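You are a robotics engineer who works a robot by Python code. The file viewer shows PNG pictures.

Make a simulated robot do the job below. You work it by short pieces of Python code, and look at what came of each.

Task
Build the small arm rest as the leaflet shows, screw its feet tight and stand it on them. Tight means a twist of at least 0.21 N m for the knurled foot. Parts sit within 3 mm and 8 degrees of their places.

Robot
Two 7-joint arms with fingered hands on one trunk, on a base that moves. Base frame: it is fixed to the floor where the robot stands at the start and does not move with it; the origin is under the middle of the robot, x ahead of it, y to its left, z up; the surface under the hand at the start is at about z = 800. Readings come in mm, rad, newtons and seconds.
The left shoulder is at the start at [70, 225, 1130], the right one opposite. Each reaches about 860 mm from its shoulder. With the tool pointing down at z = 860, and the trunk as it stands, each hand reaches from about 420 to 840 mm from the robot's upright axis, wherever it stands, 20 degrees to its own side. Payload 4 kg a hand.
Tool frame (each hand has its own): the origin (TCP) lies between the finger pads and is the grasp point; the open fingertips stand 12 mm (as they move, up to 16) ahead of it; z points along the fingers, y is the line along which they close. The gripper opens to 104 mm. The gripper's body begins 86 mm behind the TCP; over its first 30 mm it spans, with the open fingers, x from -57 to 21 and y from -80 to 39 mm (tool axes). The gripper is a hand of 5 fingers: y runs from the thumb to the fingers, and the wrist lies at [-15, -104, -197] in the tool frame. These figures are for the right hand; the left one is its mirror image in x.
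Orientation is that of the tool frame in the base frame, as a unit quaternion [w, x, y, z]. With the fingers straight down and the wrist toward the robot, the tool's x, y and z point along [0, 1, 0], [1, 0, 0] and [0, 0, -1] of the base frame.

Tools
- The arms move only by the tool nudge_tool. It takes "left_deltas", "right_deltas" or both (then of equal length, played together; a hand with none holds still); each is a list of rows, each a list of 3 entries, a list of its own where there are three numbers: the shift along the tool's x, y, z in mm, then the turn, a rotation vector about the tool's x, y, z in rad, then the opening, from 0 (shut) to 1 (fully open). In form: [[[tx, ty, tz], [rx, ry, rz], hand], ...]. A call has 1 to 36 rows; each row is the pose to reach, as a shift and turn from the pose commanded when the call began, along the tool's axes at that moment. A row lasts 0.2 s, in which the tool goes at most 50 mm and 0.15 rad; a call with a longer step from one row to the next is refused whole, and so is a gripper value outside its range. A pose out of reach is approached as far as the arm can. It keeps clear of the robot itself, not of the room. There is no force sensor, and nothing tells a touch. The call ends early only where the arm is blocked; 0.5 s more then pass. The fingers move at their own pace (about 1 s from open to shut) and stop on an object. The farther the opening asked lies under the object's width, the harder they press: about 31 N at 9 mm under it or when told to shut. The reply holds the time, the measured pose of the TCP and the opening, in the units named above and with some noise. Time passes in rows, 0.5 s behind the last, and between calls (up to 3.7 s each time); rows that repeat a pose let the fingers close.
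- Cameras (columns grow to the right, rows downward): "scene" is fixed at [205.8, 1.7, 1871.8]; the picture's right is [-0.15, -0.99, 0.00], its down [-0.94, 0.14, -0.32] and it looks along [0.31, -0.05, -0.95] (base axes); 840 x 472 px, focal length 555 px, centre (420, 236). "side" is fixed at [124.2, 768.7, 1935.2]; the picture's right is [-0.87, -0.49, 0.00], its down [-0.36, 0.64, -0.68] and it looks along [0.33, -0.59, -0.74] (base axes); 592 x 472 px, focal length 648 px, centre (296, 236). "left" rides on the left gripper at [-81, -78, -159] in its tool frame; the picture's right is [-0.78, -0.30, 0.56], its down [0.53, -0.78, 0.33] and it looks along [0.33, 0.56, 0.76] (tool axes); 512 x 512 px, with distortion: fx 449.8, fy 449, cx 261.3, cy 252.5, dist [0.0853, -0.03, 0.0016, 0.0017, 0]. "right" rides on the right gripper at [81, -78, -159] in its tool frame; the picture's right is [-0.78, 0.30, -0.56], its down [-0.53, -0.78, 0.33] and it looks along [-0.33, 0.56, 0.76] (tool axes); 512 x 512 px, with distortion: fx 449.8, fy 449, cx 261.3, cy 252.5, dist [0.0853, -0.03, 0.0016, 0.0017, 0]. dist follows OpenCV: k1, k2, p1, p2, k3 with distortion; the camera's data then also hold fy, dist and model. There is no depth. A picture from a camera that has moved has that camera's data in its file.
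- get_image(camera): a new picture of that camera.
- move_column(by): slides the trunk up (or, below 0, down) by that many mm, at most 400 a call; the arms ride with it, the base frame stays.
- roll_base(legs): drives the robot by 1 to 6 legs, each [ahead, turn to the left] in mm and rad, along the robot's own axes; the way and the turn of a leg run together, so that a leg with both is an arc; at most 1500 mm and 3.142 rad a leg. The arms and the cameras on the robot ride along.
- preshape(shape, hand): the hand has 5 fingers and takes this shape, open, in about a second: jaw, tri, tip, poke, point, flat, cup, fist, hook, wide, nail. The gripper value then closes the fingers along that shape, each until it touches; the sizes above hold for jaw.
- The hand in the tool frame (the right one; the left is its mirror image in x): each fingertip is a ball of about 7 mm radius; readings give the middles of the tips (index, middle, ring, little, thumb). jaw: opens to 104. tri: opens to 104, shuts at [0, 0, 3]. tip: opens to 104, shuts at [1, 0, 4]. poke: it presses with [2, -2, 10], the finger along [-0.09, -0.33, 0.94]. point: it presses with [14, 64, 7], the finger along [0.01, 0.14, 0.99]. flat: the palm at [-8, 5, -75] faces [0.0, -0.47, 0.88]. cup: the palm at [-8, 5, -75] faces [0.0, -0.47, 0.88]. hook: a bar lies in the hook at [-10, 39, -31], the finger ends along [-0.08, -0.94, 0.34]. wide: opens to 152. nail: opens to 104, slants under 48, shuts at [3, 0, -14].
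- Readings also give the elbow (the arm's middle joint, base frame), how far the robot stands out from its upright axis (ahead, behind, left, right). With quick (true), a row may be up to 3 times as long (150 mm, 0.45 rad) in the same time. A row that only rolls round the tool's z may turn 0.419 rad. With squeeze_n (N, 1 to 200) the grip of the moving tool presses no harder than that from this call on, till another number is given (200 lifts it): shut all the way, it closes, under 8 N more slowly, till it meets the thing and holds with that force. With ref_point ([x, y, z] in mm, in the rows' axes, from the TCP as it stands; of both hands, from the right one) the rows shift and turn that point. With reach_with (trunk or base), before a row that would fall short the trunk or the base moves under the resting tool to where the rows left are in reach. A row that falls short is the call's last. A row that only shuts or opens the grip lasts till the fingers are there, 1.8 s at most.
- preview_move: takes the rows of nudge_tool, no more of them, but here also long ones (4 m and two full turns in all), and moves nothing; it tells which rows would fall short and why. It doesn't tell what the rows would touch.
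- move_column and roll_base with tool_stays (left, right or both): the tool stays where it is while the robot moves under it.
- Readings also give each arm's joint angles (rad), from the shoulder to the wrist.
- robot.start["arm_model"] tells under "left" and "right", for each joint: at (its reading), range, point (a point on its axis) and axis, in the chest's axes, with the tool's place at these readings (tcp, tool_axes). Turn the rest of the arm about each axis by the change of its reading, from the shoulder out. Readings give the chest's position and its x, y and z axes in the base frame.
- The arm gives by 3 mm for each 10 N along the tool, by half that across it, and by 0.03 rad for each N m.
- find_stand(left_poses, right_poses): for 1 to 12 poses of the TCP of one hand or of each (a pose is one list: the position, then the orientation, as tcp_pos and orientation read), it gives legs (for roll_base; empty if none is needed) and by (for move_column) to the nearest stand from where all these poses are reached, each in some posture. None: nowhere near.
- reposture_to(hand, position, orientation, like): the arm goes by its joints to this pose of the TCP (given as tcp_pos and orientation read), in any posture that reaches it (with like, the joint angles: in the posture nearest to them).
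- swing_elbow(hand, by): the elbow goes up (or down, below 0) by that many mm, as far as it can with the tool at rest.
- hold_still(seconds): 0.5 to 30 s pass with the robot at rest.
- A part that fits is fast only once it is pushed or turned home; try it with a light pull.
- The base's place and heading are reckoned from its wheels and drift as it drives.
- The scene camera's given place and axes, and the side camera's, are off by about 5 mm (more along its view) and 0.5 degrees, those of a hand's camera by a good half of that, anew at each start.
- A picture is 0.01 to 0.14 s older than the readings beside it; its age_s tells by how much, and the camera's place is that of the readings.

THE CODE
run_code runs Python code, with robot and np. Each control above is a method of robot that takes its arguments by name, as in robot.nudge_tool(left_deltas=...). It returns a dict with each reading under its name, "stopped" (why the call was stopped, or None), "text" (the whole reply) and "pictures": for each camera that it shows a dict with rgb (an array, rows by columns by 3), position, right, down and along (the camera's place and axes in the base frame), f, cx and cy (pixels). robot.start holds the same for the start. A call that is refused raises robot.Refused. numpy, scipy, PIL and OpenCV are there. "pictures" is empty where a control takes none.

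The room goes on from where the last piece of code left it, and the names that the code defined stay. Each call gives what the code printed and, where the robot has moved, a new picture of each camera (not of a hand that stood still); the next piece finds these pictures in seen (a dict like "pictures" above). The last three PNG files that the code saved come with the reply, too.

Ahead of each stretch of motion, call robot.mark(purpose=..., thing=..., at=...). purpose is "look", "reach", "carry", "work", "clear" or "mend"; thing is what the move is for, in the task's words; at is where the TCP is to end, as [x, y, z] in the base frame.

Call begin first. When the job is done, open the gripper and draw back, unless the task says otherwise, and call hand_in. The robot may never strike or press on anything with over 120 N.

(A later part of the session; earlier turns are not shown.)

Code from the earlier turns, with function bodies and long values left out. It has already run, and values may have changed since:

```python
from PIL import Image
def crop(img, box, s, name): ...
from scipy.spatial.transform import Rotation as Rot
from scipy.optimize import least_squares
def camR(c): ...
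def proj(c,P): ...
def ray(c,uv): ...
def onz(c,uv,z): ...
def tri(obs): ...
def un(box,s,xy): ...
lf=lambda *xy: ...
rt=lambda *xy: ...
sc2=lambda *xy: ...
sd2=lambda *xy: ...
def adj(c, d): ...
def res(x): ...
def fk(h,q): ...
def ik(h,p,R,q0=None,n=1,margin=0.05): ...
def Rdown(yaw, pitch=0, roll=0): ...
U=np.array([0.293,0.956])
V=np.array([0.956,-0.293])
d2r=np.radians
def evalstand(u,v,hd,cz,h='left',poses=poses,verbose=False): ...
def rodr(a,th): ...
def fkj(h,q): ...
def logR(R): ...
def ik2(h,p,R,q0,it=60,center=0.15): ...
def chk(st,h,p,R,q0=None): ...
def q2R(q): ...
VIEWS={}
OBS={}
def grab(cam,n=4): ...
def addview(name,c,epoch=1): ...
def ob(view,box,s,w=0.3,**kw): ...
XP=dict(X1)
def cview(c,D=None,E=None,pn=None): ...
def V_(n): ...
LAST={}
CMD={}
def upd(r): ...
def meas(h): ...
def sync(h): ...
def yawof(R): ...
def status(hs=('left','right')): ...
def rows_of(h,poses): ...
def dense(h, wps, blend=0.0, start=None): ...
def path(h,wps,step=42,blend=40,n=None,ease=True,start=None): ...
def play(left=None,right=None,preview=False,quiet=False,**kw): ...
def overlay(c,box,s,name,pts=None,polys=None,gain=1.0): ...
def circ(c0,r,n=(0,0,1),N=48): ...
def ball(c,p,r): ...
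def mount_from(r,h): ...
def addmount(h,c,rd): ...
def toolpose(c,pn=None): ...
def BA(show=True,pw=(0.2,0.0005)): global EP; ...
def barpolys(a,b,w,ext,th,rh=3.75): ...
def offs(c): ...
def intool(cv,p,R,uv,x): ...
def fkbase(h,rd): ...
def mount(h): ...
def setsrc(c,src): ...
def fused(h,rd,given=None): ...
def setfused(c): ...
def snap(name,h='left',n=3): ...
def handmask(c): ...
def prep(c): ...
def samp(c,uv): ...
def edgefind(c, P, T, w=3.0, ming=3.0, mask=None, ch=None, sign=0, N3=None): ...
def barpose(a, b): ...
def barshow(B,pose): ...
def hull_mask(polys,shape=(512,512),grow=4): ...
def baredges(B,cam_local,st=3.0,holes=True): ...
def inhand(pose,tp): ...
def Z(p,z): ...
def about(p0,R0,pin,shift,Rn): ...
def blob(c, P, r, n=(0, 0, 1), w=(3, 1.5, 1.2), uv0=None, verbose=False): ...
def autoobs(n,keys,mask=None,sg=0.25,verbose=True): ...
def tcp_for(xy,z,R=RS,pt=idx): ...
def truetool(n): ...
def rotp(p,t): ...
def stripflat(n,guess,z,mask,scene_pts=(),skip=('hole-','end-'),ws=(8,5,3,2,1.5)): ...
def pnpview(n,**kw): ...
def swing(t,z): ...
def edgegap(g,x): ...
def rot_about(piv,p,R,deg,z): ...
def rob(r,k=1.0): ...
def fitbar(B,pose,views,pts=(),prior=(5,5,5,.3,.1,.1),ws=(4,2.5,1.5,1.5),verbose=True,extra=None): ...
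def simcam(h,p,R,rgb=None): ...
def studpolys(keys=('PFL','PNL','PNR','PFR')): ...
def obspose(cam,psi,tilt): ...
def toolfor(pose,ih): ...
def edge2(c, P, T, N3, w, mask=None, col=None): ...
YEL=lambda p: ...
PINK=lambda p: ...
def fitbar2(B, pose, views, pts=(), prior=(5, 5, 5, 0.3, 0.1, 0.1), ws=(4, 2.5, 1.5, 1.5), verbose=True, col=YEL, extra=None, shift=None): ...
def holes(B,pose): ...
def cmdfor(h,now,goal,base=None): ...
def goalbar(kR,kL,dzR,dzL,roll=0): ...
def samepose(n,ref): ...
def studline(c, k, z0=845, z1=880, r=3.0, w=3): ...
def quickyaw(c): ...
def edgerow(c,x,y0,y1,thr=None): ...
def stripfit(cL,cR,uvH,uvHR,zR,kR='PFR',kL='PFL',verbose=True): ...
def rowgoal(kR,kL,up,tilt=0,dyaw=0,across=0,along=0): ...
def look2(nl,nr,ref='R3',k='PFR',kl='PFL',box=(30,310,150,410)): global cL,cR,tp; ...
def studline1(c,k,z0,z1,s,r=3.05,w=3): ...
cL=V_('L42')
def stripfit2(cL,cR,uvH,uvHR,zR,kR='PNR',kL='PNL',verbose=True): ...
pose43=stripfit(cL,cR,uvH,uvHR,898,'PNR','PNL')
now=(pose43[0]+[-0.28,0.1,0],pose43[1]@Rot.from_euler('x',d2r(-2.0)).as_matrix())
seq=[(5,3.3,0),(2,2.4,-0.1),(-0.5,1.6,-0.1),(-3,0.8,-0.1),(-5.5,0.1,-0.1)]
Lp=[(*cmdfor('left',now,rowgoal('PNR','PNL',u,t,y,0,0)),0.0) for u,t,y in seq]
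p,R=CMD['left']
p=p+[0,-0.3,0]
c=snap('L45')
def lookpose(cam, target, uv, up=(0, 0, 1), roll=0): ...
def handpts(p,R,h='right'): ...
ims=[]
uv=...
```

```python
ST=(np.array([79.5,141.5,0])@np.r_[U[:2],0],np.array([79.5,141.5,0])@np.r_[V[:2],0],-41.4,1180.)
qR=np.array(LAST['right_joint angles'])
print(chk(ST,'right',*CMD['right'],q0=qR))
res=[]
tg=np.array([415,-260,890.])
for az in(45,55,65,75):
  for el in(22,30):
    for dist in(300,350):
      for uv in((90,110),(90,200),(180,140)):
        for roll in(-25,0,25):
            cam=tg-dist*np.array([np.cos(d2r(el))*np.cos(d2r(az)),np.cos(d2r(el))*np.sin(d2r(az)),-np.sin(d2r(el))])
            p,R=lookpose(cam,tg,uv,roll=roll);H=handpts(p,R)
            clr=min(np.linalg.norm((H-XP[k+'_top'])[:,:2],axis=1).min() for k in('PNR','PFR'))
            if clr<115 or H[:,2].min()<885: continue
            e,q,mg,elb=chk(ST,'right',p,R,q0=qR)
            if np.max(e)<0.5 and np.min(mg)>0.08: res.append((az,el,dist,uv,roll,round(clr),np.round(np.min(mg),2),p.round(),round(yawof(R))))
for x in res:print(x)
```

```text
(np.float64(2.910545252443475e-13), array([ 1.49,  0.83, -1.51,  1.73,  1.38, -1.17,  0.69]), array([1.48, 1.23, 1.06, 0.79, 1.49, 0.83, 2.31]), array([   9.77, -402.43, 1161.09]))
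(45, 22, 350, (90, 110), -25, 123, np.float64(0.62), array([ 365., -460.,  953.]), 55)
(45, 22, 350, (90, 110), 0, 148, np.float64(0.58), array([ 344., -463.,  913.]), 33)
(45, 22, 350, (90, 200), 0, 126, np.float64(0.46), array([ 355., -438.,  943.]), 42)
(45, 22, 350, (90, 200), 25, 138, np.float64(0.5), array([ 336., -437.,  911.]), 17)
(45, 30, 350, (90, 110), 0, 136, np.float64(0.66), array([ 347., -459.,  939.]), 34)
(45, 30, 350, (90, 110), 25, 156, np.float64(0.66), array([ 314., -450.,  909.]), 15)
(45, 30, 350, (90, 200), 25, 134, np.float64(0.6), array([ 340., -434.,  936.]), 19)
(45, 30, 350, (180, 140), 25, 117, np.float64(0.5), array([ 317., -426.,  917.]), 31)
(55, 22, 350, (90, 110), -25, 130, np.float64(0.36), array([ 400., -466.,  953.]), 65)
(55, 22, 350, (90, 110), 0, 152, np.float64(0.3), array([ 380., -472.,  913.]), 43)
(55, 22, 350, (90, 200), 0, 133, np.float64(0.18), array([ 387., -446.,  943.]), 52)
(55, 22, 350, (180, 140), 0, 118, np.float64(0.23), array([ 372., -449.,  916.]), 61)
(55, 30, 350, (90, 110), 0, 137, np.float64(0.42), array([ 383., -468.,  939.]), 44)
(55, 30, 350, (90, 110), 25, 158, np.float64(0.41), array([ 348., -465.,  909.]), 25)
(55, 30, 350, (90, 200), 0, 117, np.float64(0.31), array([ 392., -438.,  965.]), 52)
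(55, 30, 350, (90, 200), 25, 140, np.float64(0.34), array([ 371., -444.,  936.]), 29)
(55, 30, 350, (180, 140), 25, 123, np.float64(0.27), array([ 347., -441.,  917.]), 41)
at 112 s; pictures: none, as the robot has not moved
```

```python
az,el,dist=55,22,350
cam=tg-dist*np.array([np.cos(d2r(el))*np.cos(d2r(az)),np.cos(d2r(el))*np.sin(d2r(az)),-np.sin(d2r(el))])
pr3,Rr3=lookpose(cam,tg,(100,120),roll=-4);print(pr3,yawof(Rr3),Rr3[:,2]);print(handpts(pr3,Rr3).round())
p,R=CMD['left'];RS=Rdown(d2r(-35));ps=XP['S4']-RS@[0,1.3,-9]
Lp=path('left',[(Z(p,928),R,0.40),(Z(ps+[-45,-35,0],925),RS,0.42),(Z(ps,885),RS,0.42),(ps,RS,0.42)],step=48,blend=45)
Rp=path('right',[([385,-430,960],None,0.3),(pr3,Rr3,0.3)],n=len(Lp),blend=40)
Rp=path('right',[(pr3,Rr3,0.3)],n=len(Lp))
print(len(Lp),[x[0].round().tolist() for x in Lp]);r=play(left=Lp,right=Rp,preview=True)
print([handpts(*x[:2])[:,2].min().round() for x in Rp])
```

```text
[ 384.24 -467.26  921.29] 48.901258461545986 [ 0.32  0.38 -0.87]
[[ 397. -443.  924.]
 [ 422. -466.  926.]
 [ 441. -490.  946.]
 [ 370. -483.  898.]
 [ 393. -427.  999.]
 [ 452. -478.  999.]
 [ 326. -534.  940.]
 [ 274. -620. 1041.]]
12 [[393.0, -168.0, 867.0], [397.0, -165.0, 911.0], [429.0, -141.0, 928.0], [465.0, -114.0, 927.0], [501.0, -86.0, 927.0], [538.0, -59.0, 926.0], [574.0, -32.0, 926.0], [610.0, -5.0, 925.0], [645.0, 22.0, 919.0], [676.0, 45.0, 896.0], [689.0, 55.0, 866.0], [689.0, 55.0, 848.0]]
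12 rows: every row is in reach
left fingertips at the last pose, as now bent (base frame): [[707.0, 31.0, 844.0], [717.0, 46.0, 844.0], [699.0, 78.0, 905.0], [704.0, 89.0, 911.0], [666.0, 70.0, 845.0]]
right fingertips at the last pose, as now bent (base frame): [[393.0, -447.0, 930.0], [406.0, -458.0, 930.0], [418.0, -469.0, 934.0], [426.0, -482.0, 945.0], [371.0, -481.0, 908.0]]
[np.float64(931.0), np.float64(930.0), np.float64(928.0), np.float64(927.0), np.float64(925.0), np.float64(920.0), np.float64(916.0), np.float64(911.0), np.float64(907.0), np.float64(903.0), np.float64(899.0), np.float64(898.0)]
at 112 s; pictures: scene, side
```

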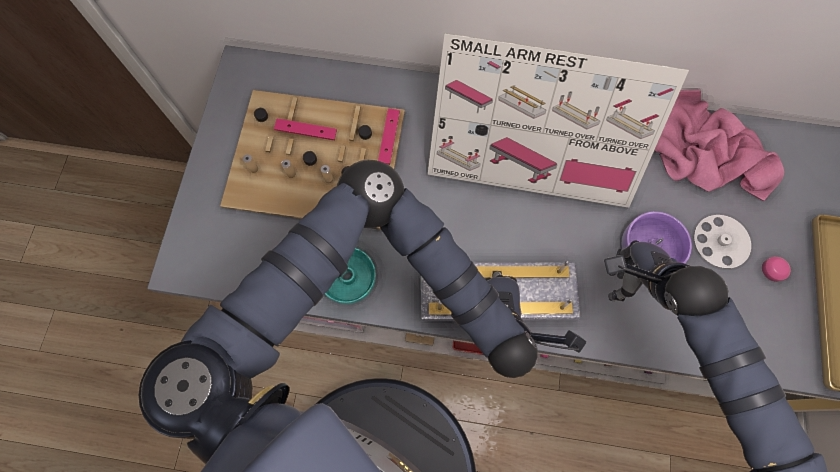

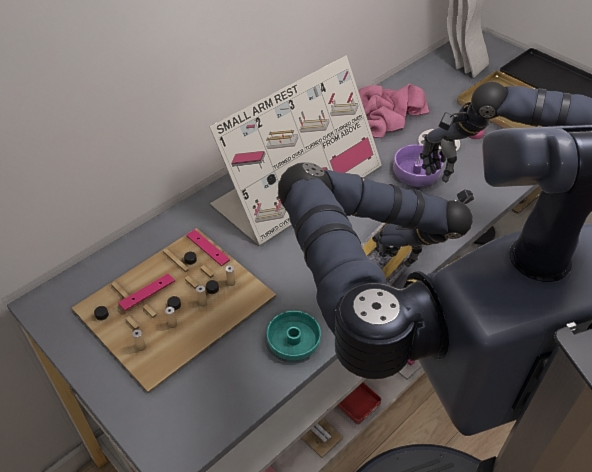

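```python
robot.mark(purpose='reach',thing='spacer',at=ps.round().tolist())
r=play(left=Lp,right=Rp)
c=snap('L46');offs(c);c2=snap('R14','right');offs(c2)
def tubeshow(top,ax=np.array([0,0,-1.]),L=50,r=9,rh=3.5):
    ax=ax/np.linalg.norm(ax);a=np.cross(ax,[0,1,0]);a/=np.linalg.norm(a);b=np.cross(ax,a);t=np.linspace(0,2*np.pi,49);N=np.outer(np.cos(t),a)+np.outer(np.sin(t),b)
    return [top+r*N,top+rh*N,(top+L*ax+r*N,(255,0,0))]
overlay(V_('L46'),(160,240,400,480),4.5,'a.png',polys=tubeshow(XP['S4']),gain=1.3)
overlay(V_('R14'),(0,0,280,280),4,'b.png',polys=[circ(XP[k+'_top'],2.0) for k in('PNR','PFR','PNL','PFL')])
```

```text
t 115.3 stopped None chest [78.7, 141.8, 1179.6]
left [689.4  55.1 847. ] yaw -34.97 zaxis [ 0.001 -0.002 -1.   ] err [ 0.36 -0.32 -0.55] [-0.0018 -0.0009  0.0005] w 42.8 elbow [581.1, 404.0, 1180.0] q [1.662, 1.216, -2.131, 1.986, 0.693, -0.827, 1.325]
right [ 385.  -466.2  923.3] yaw 48.93 zaxis [ 0.321  0.379 -0.868] err [0.76 1.06 2.01] [ 0.0021 -0.0041 -0.0004] w 29.3 elbow [91.2, -371.4, 1093.4] q [1.236, 0.538, -1.091, 0.428, 2.323, -1.665, -1.758]
campose [689.4   55.24 847.65] yaw -34.97 minus cmd [ 0.36 -0.18  0.1 ] [-0.0021 -0.0007  0.0005]
campose [ 383.97 -466.77  922.39] yaw 49.00 minus cmd [-0.28  0.49  1.1 ] [ 0.0007 -0.004   0.0003]
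at 115 s; pictures: scene, right, left, side, a.png, b.png
```

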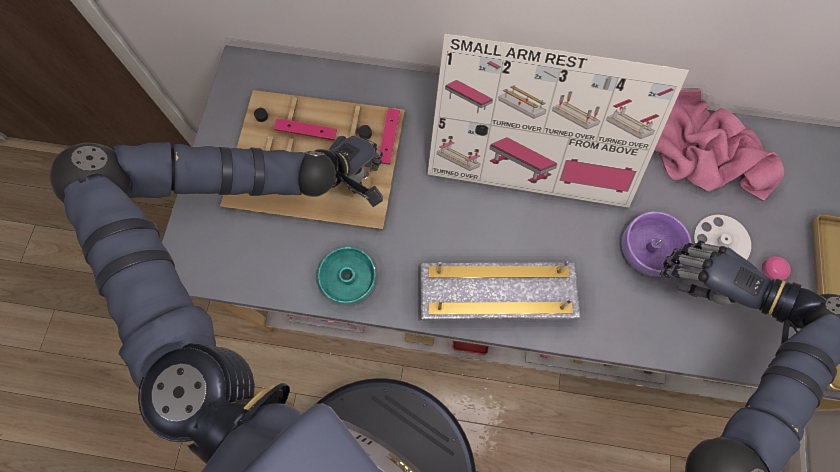

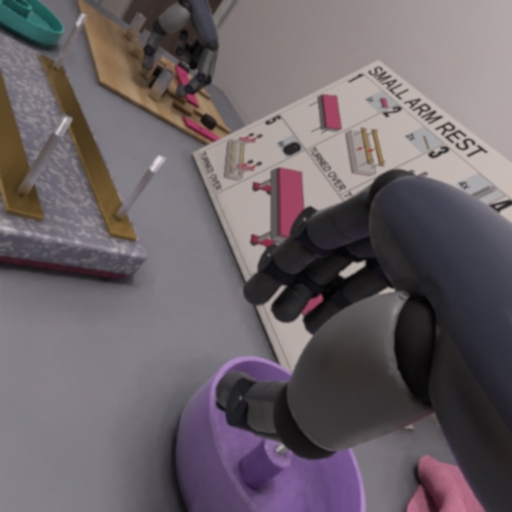

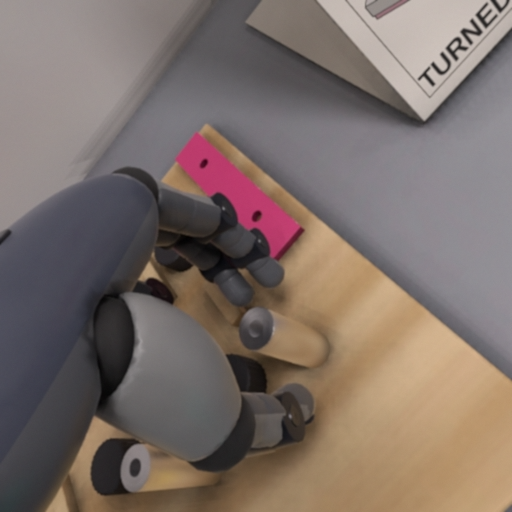

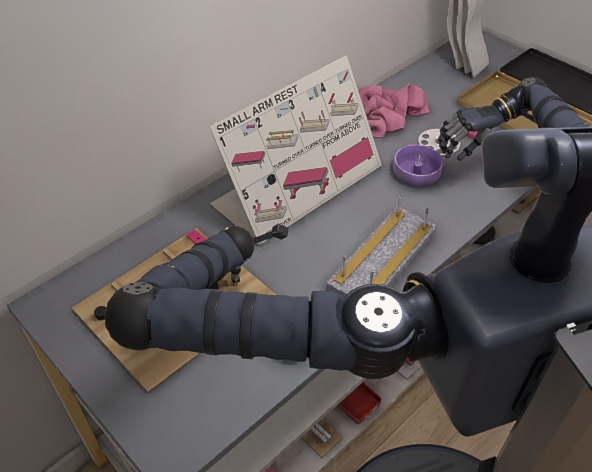

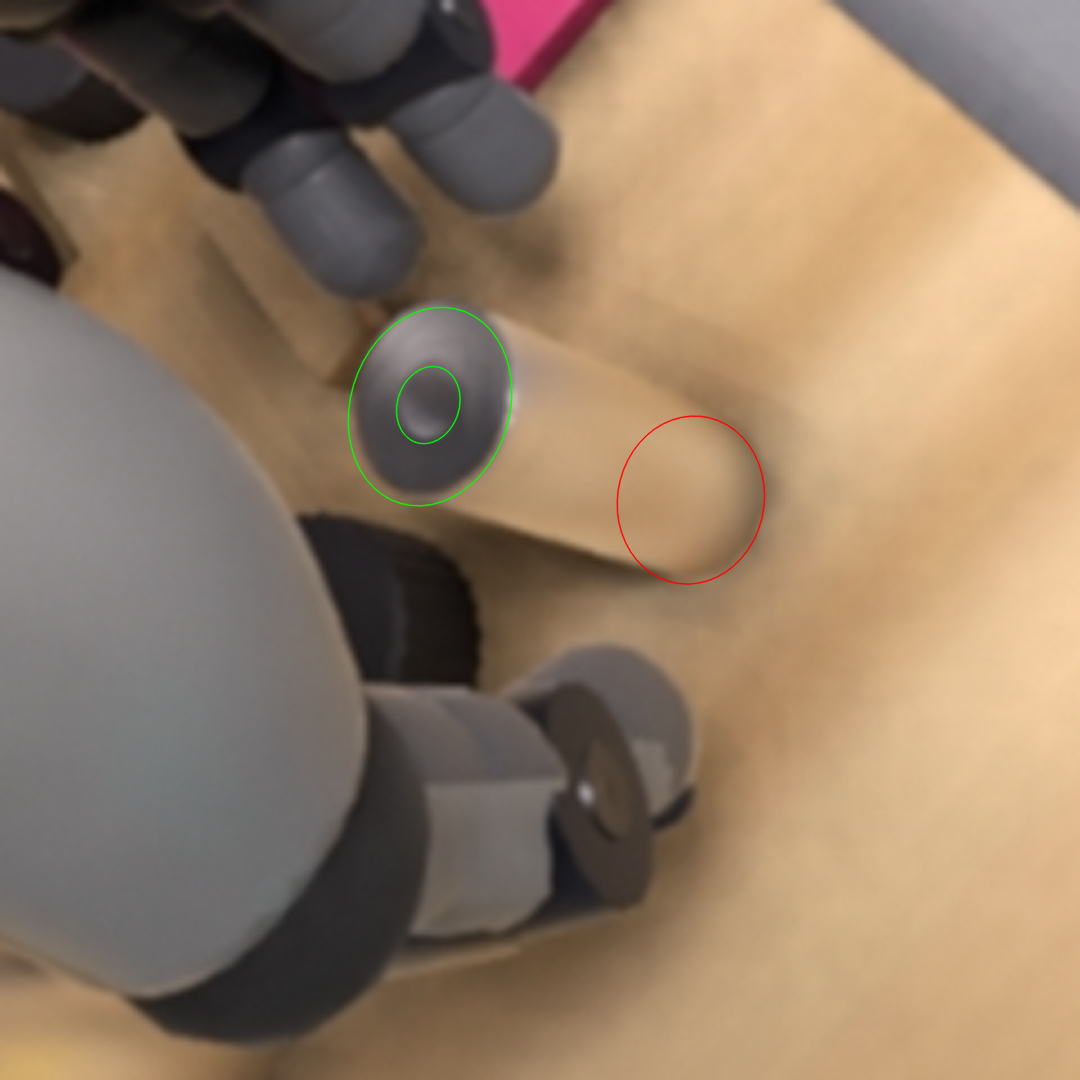

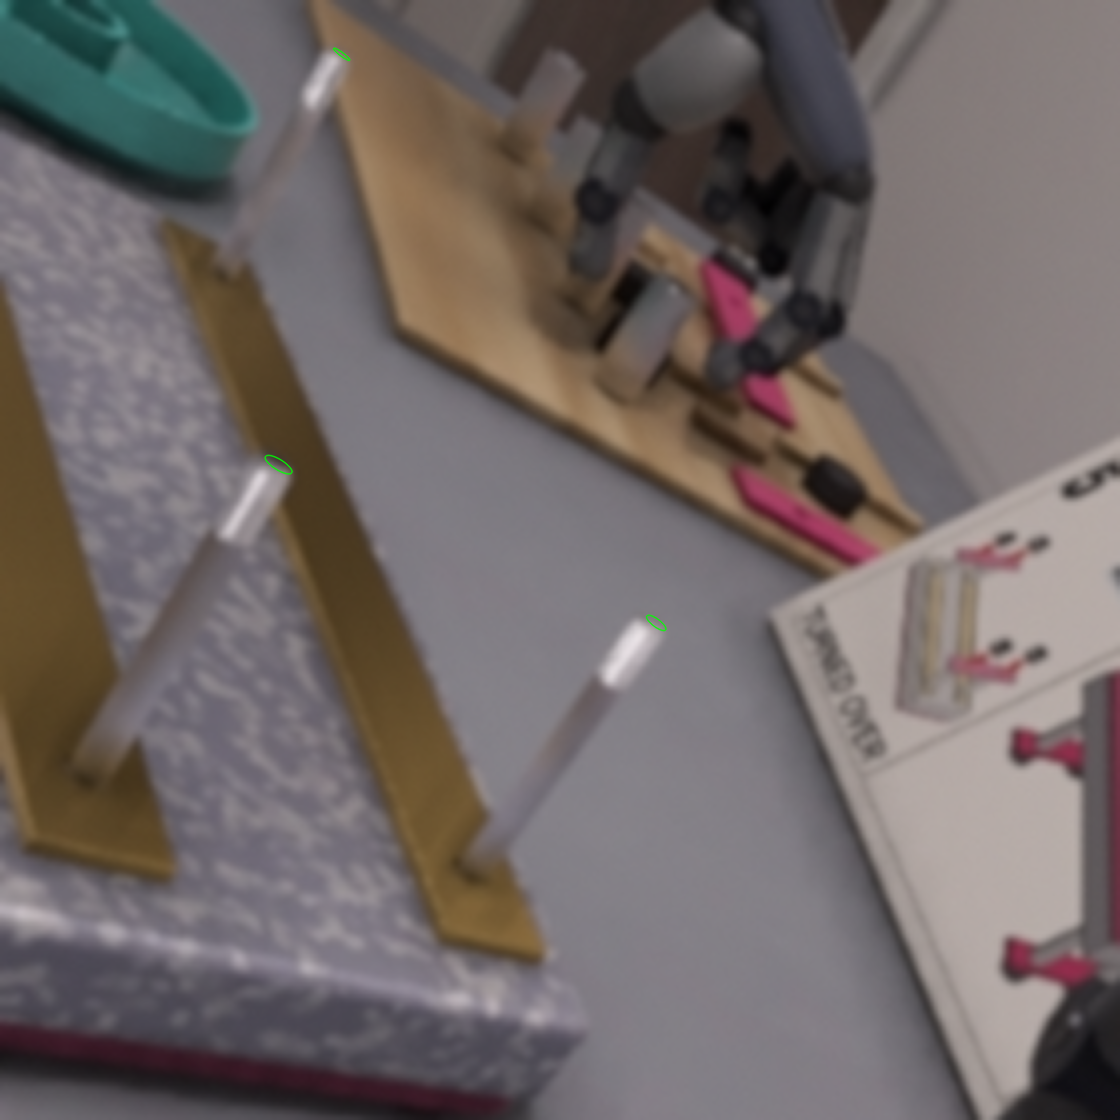

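```python
autoobs('L46',['S3','S4','D_F','D_N'])
p,R=CMD['left']
r=play(left=[(p,R,0.0)],squeeze_n=12)
c=snap('L47');offs(c);print(np.array(LAST['left_fingertips'])[[0,1,4]].tolist())
overlay(samepose('L47','L46'),(160,240,400,480),4.5,'a.png',polys=tubeshow(XP['S4']),gain=1.3)
c2=snap('R15','right');overlay(samepose('R15','R14'),(120,30,220,130),10,'b.png',polys=tubeshow(XP['S4']),gain=1.3)
```

```text
L46 S3 [ 0.87 -1.9 ] 0.07 | L46 S4 [ 0.7  -1.33] 0.23 | L46 D_F [ 0.64 -1.38] 0.09 | L46 D_N [ 0.76 -1.45] 0.13 | 
t 117.2 stopped None chest [79.1, 141.8, 1179.5]
left [690.1  54.5 847.5] yaw -34.97 zaxis [-0.001 -0.003 -1.   ] err [ 1.06 -0.92 -0.05] [-0.0027  0.0009  0.0005] w 6.9 elbow [581.1, 404.0, 1180.0] q [1.662, 1.215, -2.129, 1.988, 0.693, -0.829, 1.326]
campose [689.33  54.44 848.03] yaw -35.00 minus cmd [ 0.29 -0.98  0.48] [-0.0029 -0.0002 -0.    ]
[[-10.2, 8.0, 4.5], [8.8, 9.2, 4.2], [-0.3, -14.8, 3.7]]
at 117 s; pictures: scene, left, side, a.png, b.png
```

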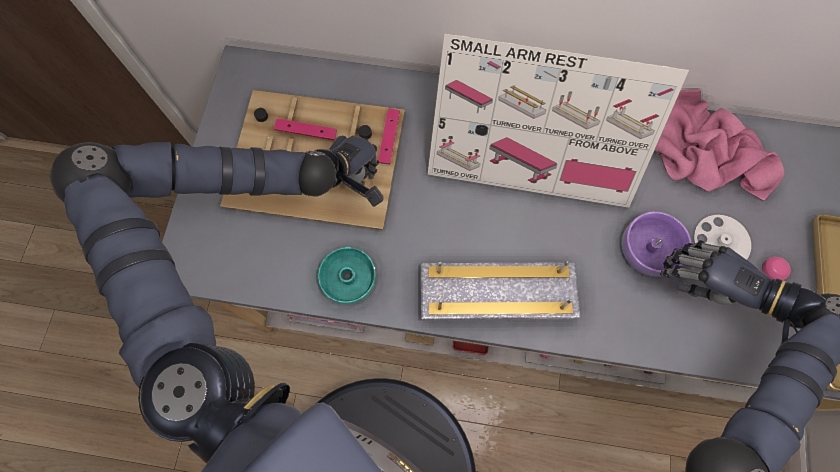

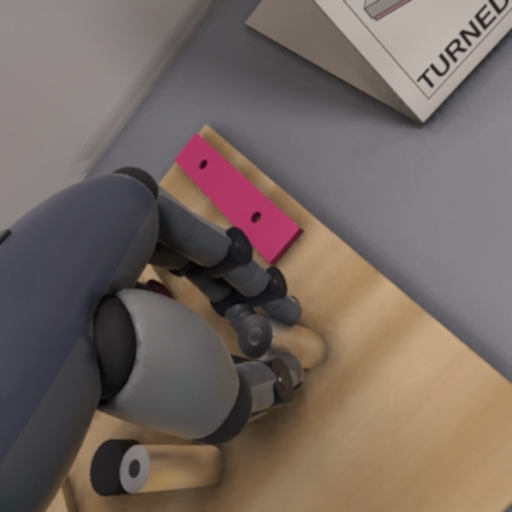

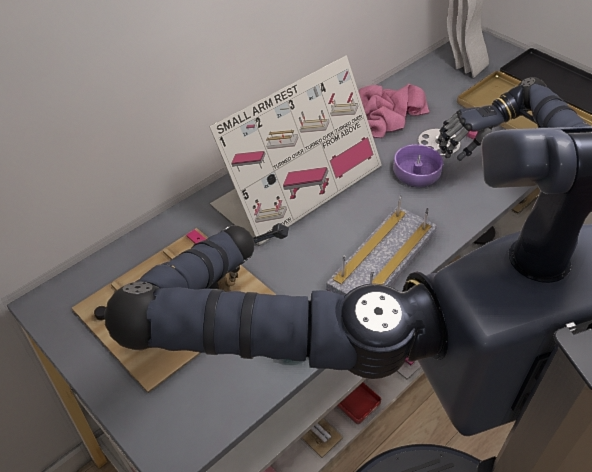

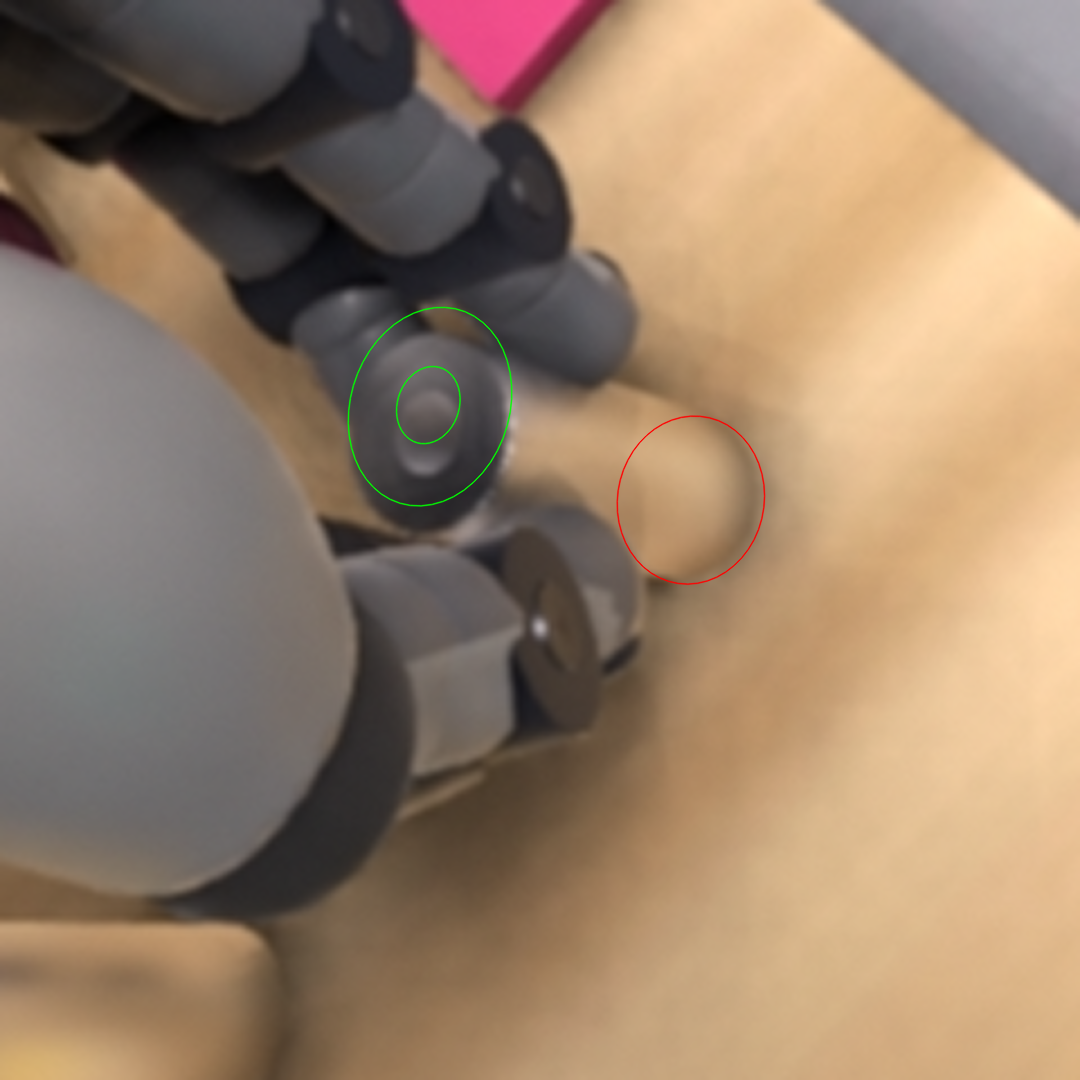

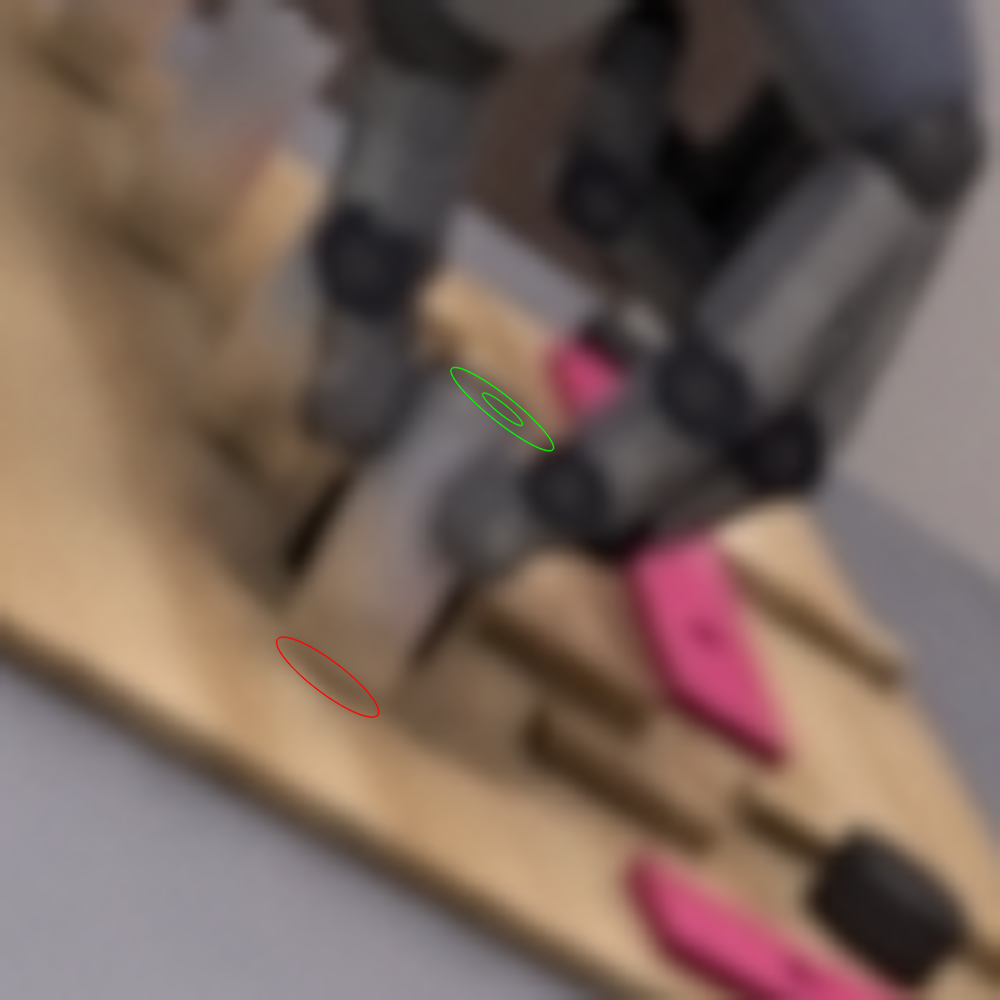

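```python
p,R=CMD['left']
ph=XP['PFR_top']+[0,0,21]-R@[0,1.0,41]
Lp=path('left',[(Z(p,905),R,0.0),([560,-135,962],R,0.0),(ph,R,0.0)],step=47,blend=45)
r=play(left=Lp,preview=True)
if 'every row' in r['text']:
    robot.mark(purpose='carry',thing='spacer',at=Z(ph,877).round().tolist())
    r=play(left=Lp)
    c=snap('L48');offs(c);c2=snap('R16','right');print(np.array(LAST['left_fingertips'])[[0,1,4]].tolist())
    cL=V_('L48');cR=samepose('R16','R14');tp=truetool('L48')
    top=tp[0]+tp[1]@[0,-1.5,-9];ax=tp[1]@[0,2.5/50,1]
    overlay(cL,(220,280,400,410),7,'a.png',polys=tubeshow(top,ax)+[circ(XP['PFR_top'],2.0)],gain=1.2)
    overlay(cR,(130,50,250,190),7,'b.png',polys=tubeshow(top,ax)+[circ(XP['PFR_top'],2.0)],gain=1.3)
```

```text
12 rows: every row is in reach
left fingertips at the last pose, as now bent (base frame): [[446.0, -305.0, 956.0], [458.0, -290.0, 957.0], [454.0, -268.0, 1018.0], [460.0, -258.0, 1025.0], [433.0, -284.0, 958.0]]
t 120.1 stopped None chest [78.9, 141.7, 1179.3]
left [ 446.2 -291.8  961.4] yaw -34.82 zaxis [ 0.  0. -1.] err [ 0.27 -0.03  0.62] [0.     0.     0.0032] w 4.8 elbow [519.9, 42.9, 1226.0] q [1.721, 0.037, -1.813, 1.517, 1.079, -1.382, 1.698]
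campose [ 444.78 -291.92  960.89] yaw -34.86 minus cmd [-1.16 -0.15  0.11] [-0.0003  0.0007  0.0024]
[[-10.0, 7.2, 4.7], [8.7, 8.2, 3.9], [-0.3, -14.8, 3.7]]
at 120 s; pictures: scene, left, side, a.png, b.png
```

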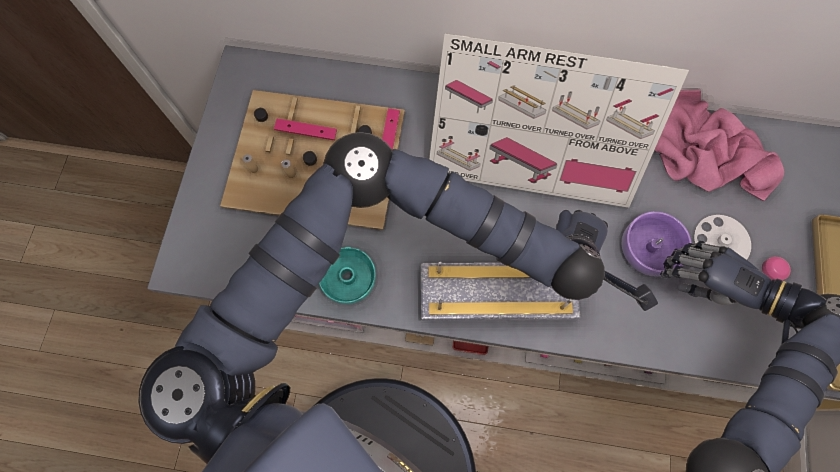

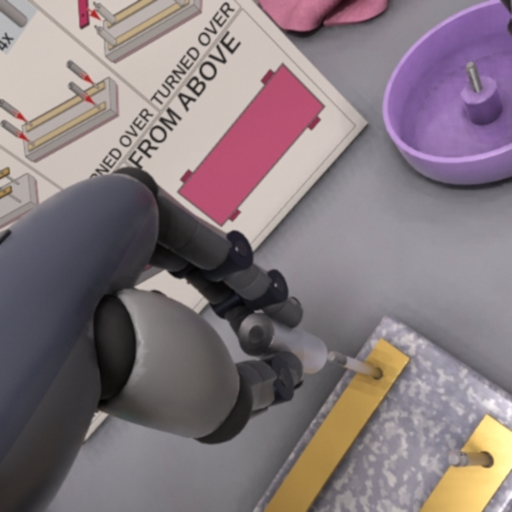

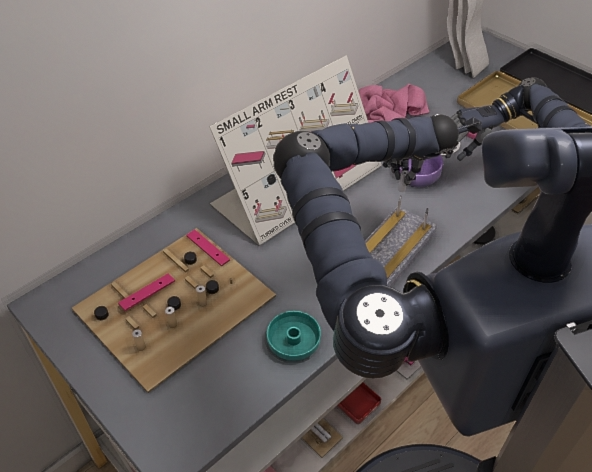

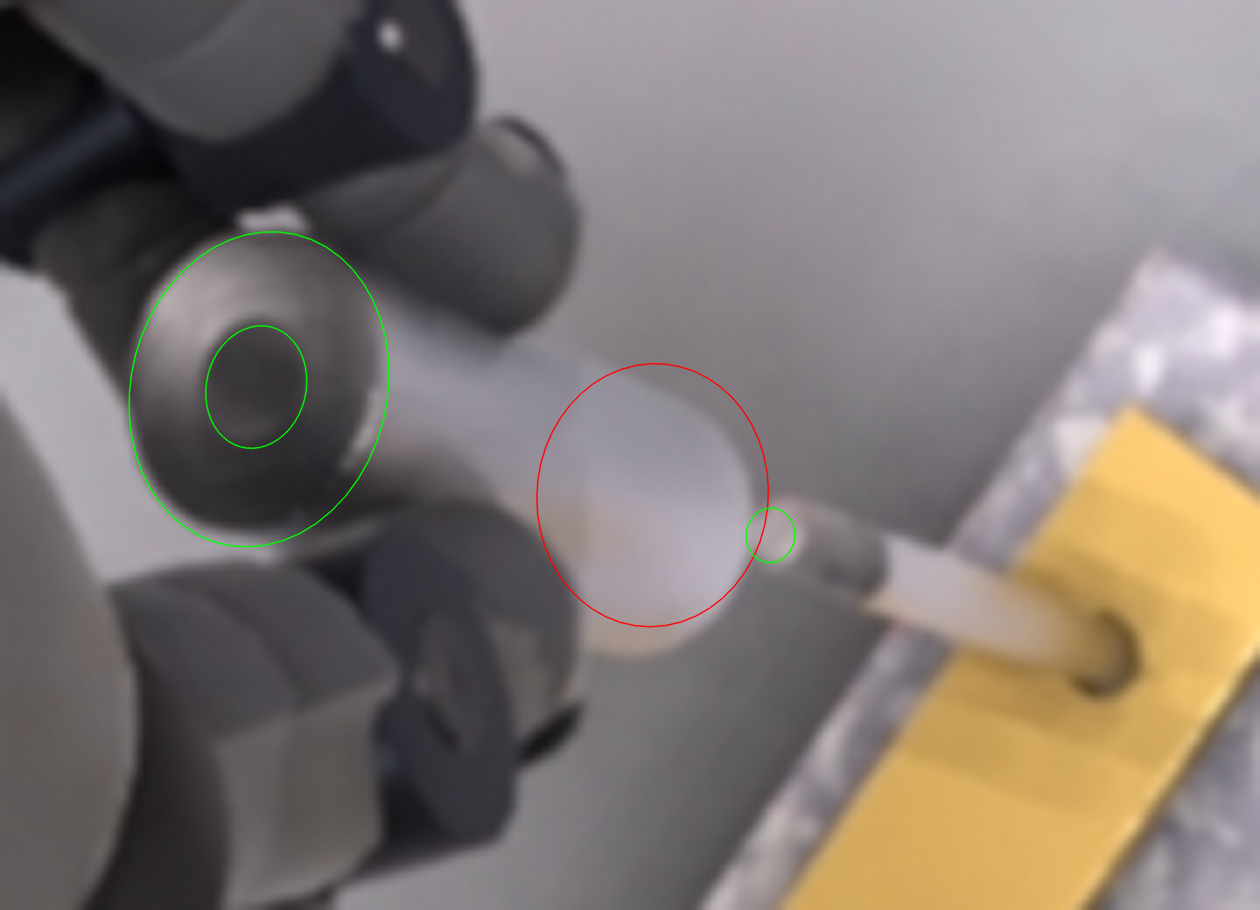

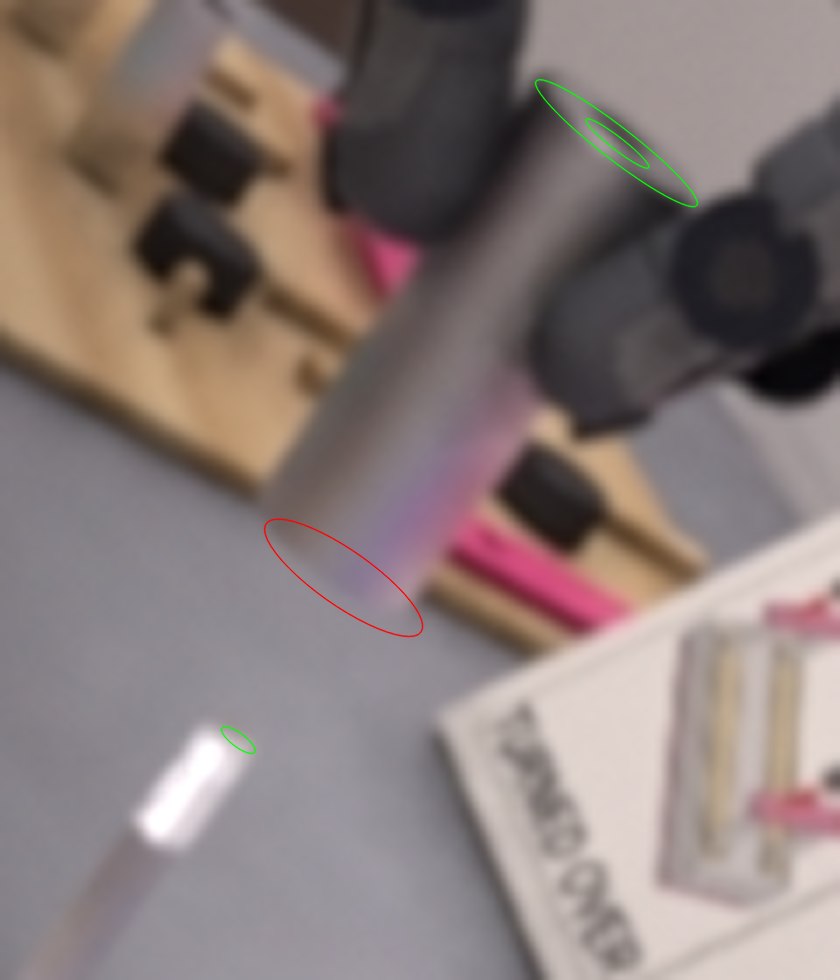

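```python
def cyl_edges(top,ax,L,r,campos,parts=('sil','top','bot'),zr=None,bev=0.4):
    # outline points of a cylinder in its own frame (z along ax from the top)
    ax=ax/np.linalg.norm(ax);a=np.cross(ax,[0,1,0]);a/=np.linalg.norm(a);R=np.c_[a,np.cross(ax,a),ax];cl=R.T@(campos-top)
    d=np.hypot(cl[0],cl[1]);ph=np.arctan2(cl[1],cl[0]);al=np.arccos(min(r/d,1));E=[]
    if 'sil' in parts:
        zs=np.arange(*(zr or (2,L-1.5)),1.5)
        for s in(-1,1):
            n=np.array([np.cos(ph+s*al),np.sin(ph+s*al),0]);E.append(('sil%+d'%s,r*n+np.outer(zs,[0,0,1]),np.tile([0,0,1.],(len(zs),1)),np.tile(n,(len(zs),1))))
    for nm,z,t in(('top',0.15,ph+np.linspace(0,2*np.pi,28,endpoint=False)),('bot',L-0.15,ph+np.linspace(-al,al,17)*0.92)):
        if nm in parts:
            n=np.c_[np.cos(t),np.sin(t),0*t];E.append((nm,(r-0.15)*n+[0,0,z],np.c_[-np.sin(t),np.cos(t),0*t],n))
    return R,E
def perturb(c,x):
    c2=dict(c);Q=Rot.from_rotvec(x[3:6]).as_matrix();c2['position']=c['position']+x[:3];c2['right'],c2['down'],c2['along']=camR(c)@Q.T;return c2
def regview(c,keys,pts=(),zr=(18,55),mask=None,ws=(3,1.5,1.2),pri=(0.6,0.002),verbose=True):
    # shifts a view so that the studs' outlines (and given points) lie on the model
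    x=np.zeros(6)
    for w in ws:
        cc=perturb(c,x);M=[]
        for k in keys:
            z=zr[k] if isinstance(zr,dict) else zr
            top=XP[k+'_top'];R,E=cyl_edges(top,np.array([0,0,-1.]),66,3.0,cc['position'],('sil',),z)
            for nm,Q,T,N in E:
                P=Q@R.T+top;i,uv,n=edgefind(cc,P,T@R.T,w=w,mask=mask,N3=N@R.T)
                if len(i)>2:M.append((k+nm,P[i],uv,n))
        def res(x):
            cc=perturb(c,x);return np.concatenate([rob(((proj(cc,P)-uv)*n).sum(1)/0.35,max(1,w/2))*min(1,np.sqrt(5/len(P))) for nm,P,uv,n in M]+[(proj(cc,P)[0]-uv)/sg for P,uv,sg in pts]+[x[:3]/pri[0],x[3:]/pri[1]])
        x=least_squares(res,x,x_scale=[1,1,1,.003,.003,.003]).x
    cc=perturb(c,x)
    if verbose:
        print(' reg',c['cam'],x[:3].round(2),(x[3:]*1000).round(1),[(nm,len(P),round(float(np.median(((uv-proj(cc,P))*n).sum(1))),2)) for nm,P,uv,n in M],[(uv-proj(cc,P)[0]).round(2).tolist() for P,uv,sg in pts])
    return cc
def fitcyl(top,ax,L,r,views,ws=(5,3,1.5,1.2),pri=(3,3,0.7,0.06),pts=(),verbose=True):
    x=np.zeros(5);ax=ax/np.linalg.norm(ax)
    def P(x):
        a=ax+np.r_[x[3:5],0];a/=np.linalg.norm(a);return top+x[:3],a
    def fr(a):
        u=np.cross(a,[0,1,0]);u/=np.linalg.norm(u);return np.c_[u,np.cross(a,u),a]
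    for w in ws:
        t,a=P(x);M=[]
        for c,mask,parts,zr,sg in views:
            R,E=cyl_edges(t,a,L,r,c['position'],parts,zr)
            for nm,Q,T,N in E:
                i,uv,n=edgefind(c,Q@R.T+t,T@R.T,w=w,mask=mask,N3=N@R.T,ming=2.0)
                if len(i)>2:M.append((c,nm,Q[i],uv,n,sg))
        def res(x):
            t,a=P(x);R=fr(a)
            return np.concatenate([rob(((proj(c,Q@R.T+t)-uv)*n).sum(1)/sg,max(1,w/2))*min(1,np.sqrt(10/len(Q))) for c,nm,Q,uv,n,sg in M]+[(proj(c,t+a*z)[0]-uv)/sg for c,z,uv,sg in pts]+[x/np.r_[pri,pri[3]]])
        s=least_squares(res,x,x_scale=[1,1,1,.02,.02]);x=s.x
    t,a=P(x);R=fr(a)
    if verbose:
        print(' fit',[(c['cam'][0]+nm,len(Q),round(float(np.median(((uv-proj(c,Q@R.T+t))*n).sum(1))),2),round(float(np.std(((uv-proj(c,Q@R.T+t))*n).sum(1))),2)) for c,nm,Q,uv,n,sg in M],'moved',x[:3].round(2))
    return t,a
FING=hull_mask([[(0,150),(250,230),(303,300),(300,322),(290,328),(270,318),(236,318),(0,330)],[(0,330),(235,358),(275,353),(292,352),(303,365),(303,400),(230,512),(0,512)]],grow=1)
uv1,q=blob(cL,XP['PNR_top'],2.0,verbose=True)
cL2=regview(cL,['PFR'],pts=[(XP['PFR_top'],un((220,280),7,(777,535)),0.4),(XP['PNR_top'],uv1,0.3)])
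cRr=regview(V_('R14'),['PFR','PNR','PFL'],zr=(3,58))
cR=dict(cRr);cR['rgb']=VIEWS['R16']['rgb']
t1,a1=fitcyl(top,tp[1]@[0,-0.01,1],50,9,[(cL2,FING,('sil','top','bot'),None,0.25)],ws=(7,4,2,1.2));print('left only: bottom-tip',t1+50*a1-XP['PFR_top'],'axis',a1)
t2,a2=fitcyl(t1,a1,50,9,[(cL2,FING,('sil','top','bot'),None,0.25),(cR,None,('sil',),(24,48),0.3)],ws=(2.5,1.5,1.2));print('both: bottom-tip',t2+50*a2-XP['PFR_top'],'axis',a2)
overlay(cL2,(220,280,400,410),7,'a.png',polys=tubeshow(t2,a2)+[circ(XP['PFR_top'],2.0)],gain=1.2)
overlay(cR,(130,50,250,190),7,'b.png',polys=tubeshow(t2,a2)+[circ(XP['PFR_top'],2.0)],gain=1.3)
```

```text
r 1.97 q 0.19 n 31
 reg left [ 0.39  0.24 -0.08] [ 0.6 -0.7 -0.2] [('PFRsil-1', 24, 0.04), ('PFRsil+1', 25, -0.01)] [[-0.18, 0.03], [0.1, 0.0]]
 reg right [ 0.49 -0.27 -0.  ] [-0.8 -1.4  0.5] [('PFRsil-1', 35, -0.13), ('PFRsil+1', 33, -0.31), ('PNRsil-1', 28, -0.08), ('PNRsil+1', 28, 0.05), ('PFLsil-1', 24, 0.07), ('PFLsil+1', 29, -0.04)] []
 fit [('lsil-1', 14, 0.02, 0.25), ('ltop', 16, -0.16, 0.48), ('lbot', 17, -0.0, 0.2)] moved [ 1.83 -0.15 -0.22]
left only: bottom-tip [-0.71  2.44 20.91] axis [ 0.01  0.03 -1.  ]
 fit [('lsil-1', 14, 0.0, 0.25), ('ltop', 14, -0.26, 0.47), ('lbot', 17, 0.0, 0.18), ('rsil-1', 14, 0.01, 0.45), ('rsil+1', 15, 0.13, 0.24)] moved [-0.81 -0.13  1.25]
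both: bottom-tip [-1.33  2.35 22.17] axis [ 0.02  0.03 -1.  ]
at 120 s; pictures: a.png, b.png
```

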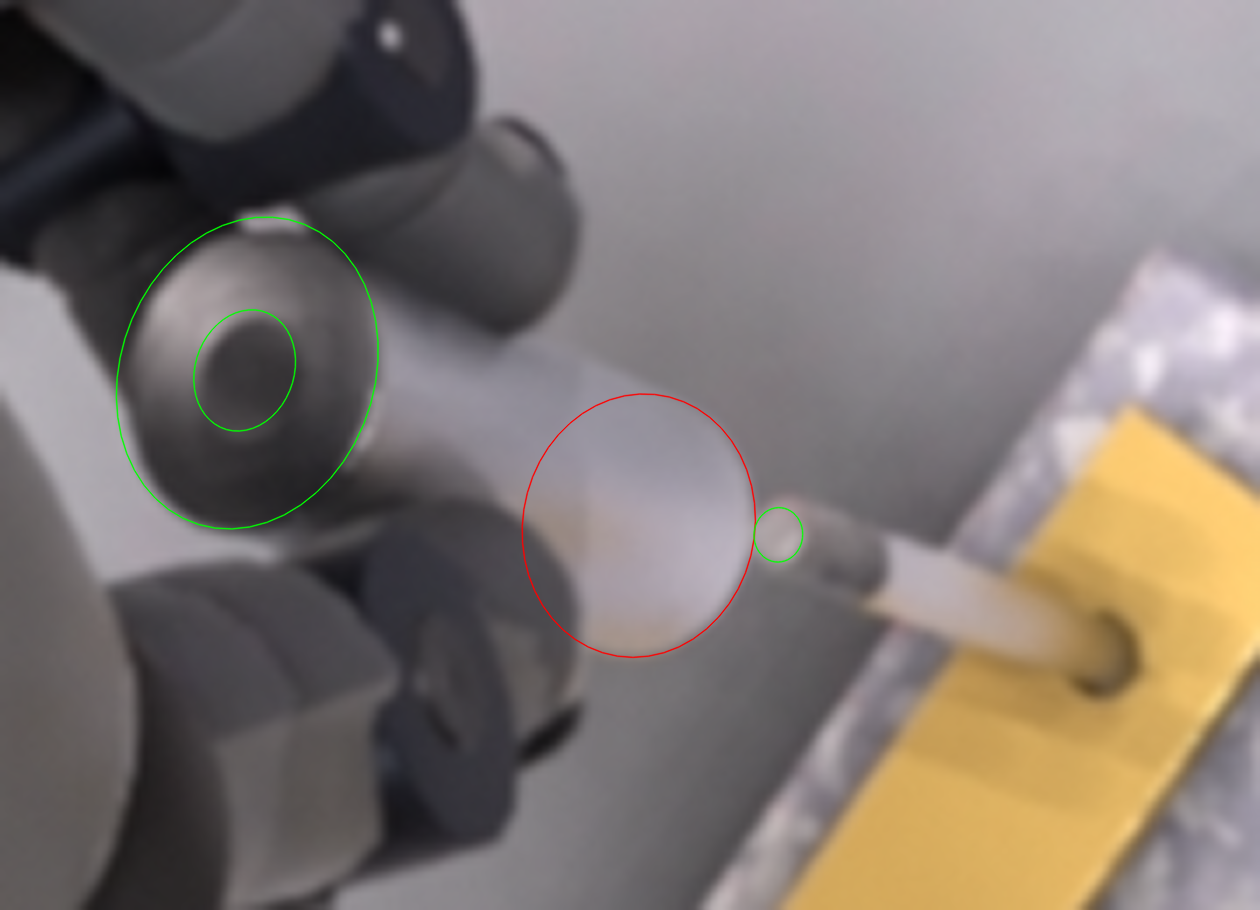

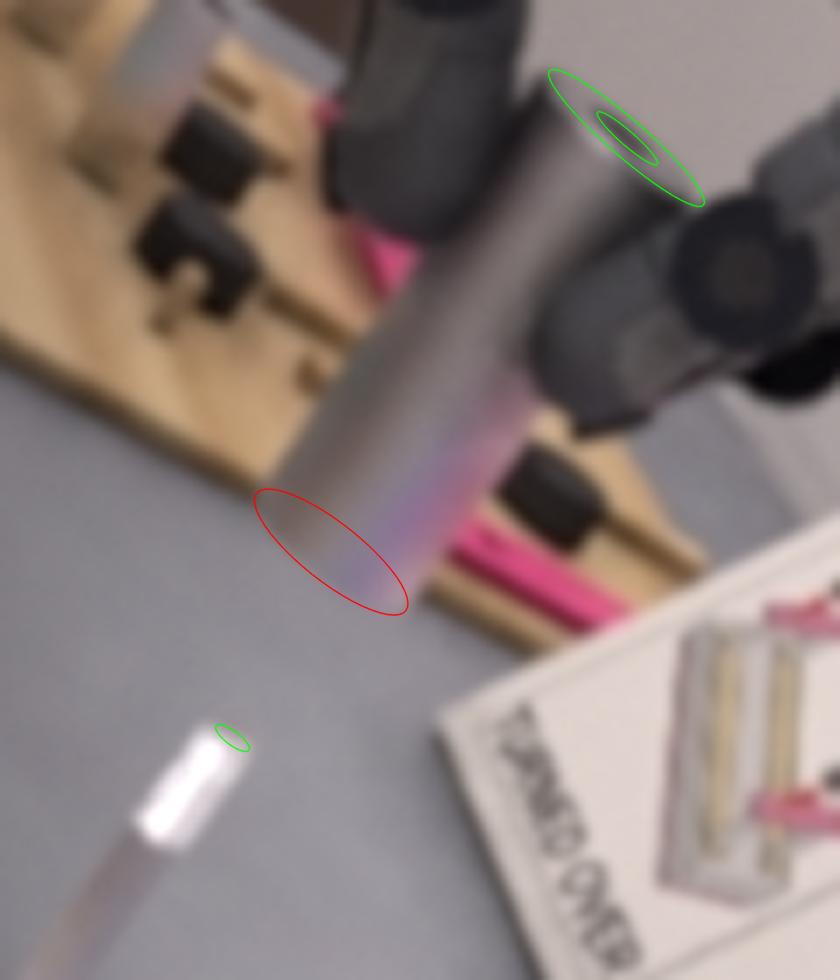

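```python
t2,a2=fitcyl(t1,a1,50,9,[(cL2,FING,('sil','bot'),None,0.25),(cR,None,('sil',),(24,48),0.4)],ws=(2.5,1.5,1.2),pts=[(cL2,0,un((220,280),7,(253,381)),0.4)]);print('both: bottom-tip',t2+50*a2-XP['PFR_top'],'axis',a2)
tpr=toolpose(perturb(VIEWS['L48'],np.zeros(6)))
print('in hand top',tp[1].T@(t2-tp[0]),'bottom',tp[1].T@(t2+50*a2-tp[0]))
def axpose(b,a):
    return b,Rot.align_vectors([a],[[0,0,-1.]])[0].as_matrix()
now=axpose(t2+50*a2,a2);base=CMD['left']
Lp=[(*cmdfor('left',now,(XP['PFR_top']+[0,0,z],np.eye(3))),0.0) for z in(11,4,0,-4,-9)]
r=play(left=Lp)
def look3(nl,nr,k):
    global cL,cR,tp
    c=snap(nl);offs(c);c2=snap(nr,'right');print(np.array(LAST['left_fingertips'])[[0,1,4]].tolist())
    cL=V_(nl);cR=dict(cRr);cR['rgb']=c2['rgb'];tp=truetool(nl)
look3('L49','R17','PFR')
tt=XP['PFR_top']+[0,0,41]
overlay(cL,(220,280,400,410),7,'a.png',polys=tubeshow(tt),gain=1.2)
overlay(cR,(110,70,230,210),7,'b.png',polys=tubeshow(tt),gain=1.3)
```

```text
fit [('lsil-1', 14, 0.02, 0.27), ('lbot', 17, 0.01, 0.2), ('rsil-1', 15, -0.01, 0.47), ('rsil+1', 16, 0.06, 0.32)] moved [-1.56  0.05  1.02]
both: bottom-tip [-1.15  2.32 21.96] axis [ 0.04  0.02 -1.  ]
in hand top [ 0.08 -1.22 -9.8 ] bottom [ 2.05 -0.39 40.15]
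t 121.5 stopped None chest [80.7, 141.0, 1181.2]
left [ 447.2 -293.7  929.6] yaw -34.84 zaxis [-0.04  -0.023 -0.999] err [-1.31 -0.52 -0.22] [-0.0003  0.0045  0.0031] w 4.7 elbow [526.5, 44.5, 1207.5] q [1.662, 0.051, -1.848, 1.508, 1.033, -1.309, 1.731]
campose [ 447.91 -294.14  928.76] yaw -34.95 minus cmd [-0.6  -0.96 -1.06] [0.0016 0.0042 0.0012]
[[-10.0, 7.2, 4.7], [8.7, 8.2, 3.9], [-0.3, -14.8, 3.7]]
at 121 s; pictures: scene, left, side, a.png, b.png
```

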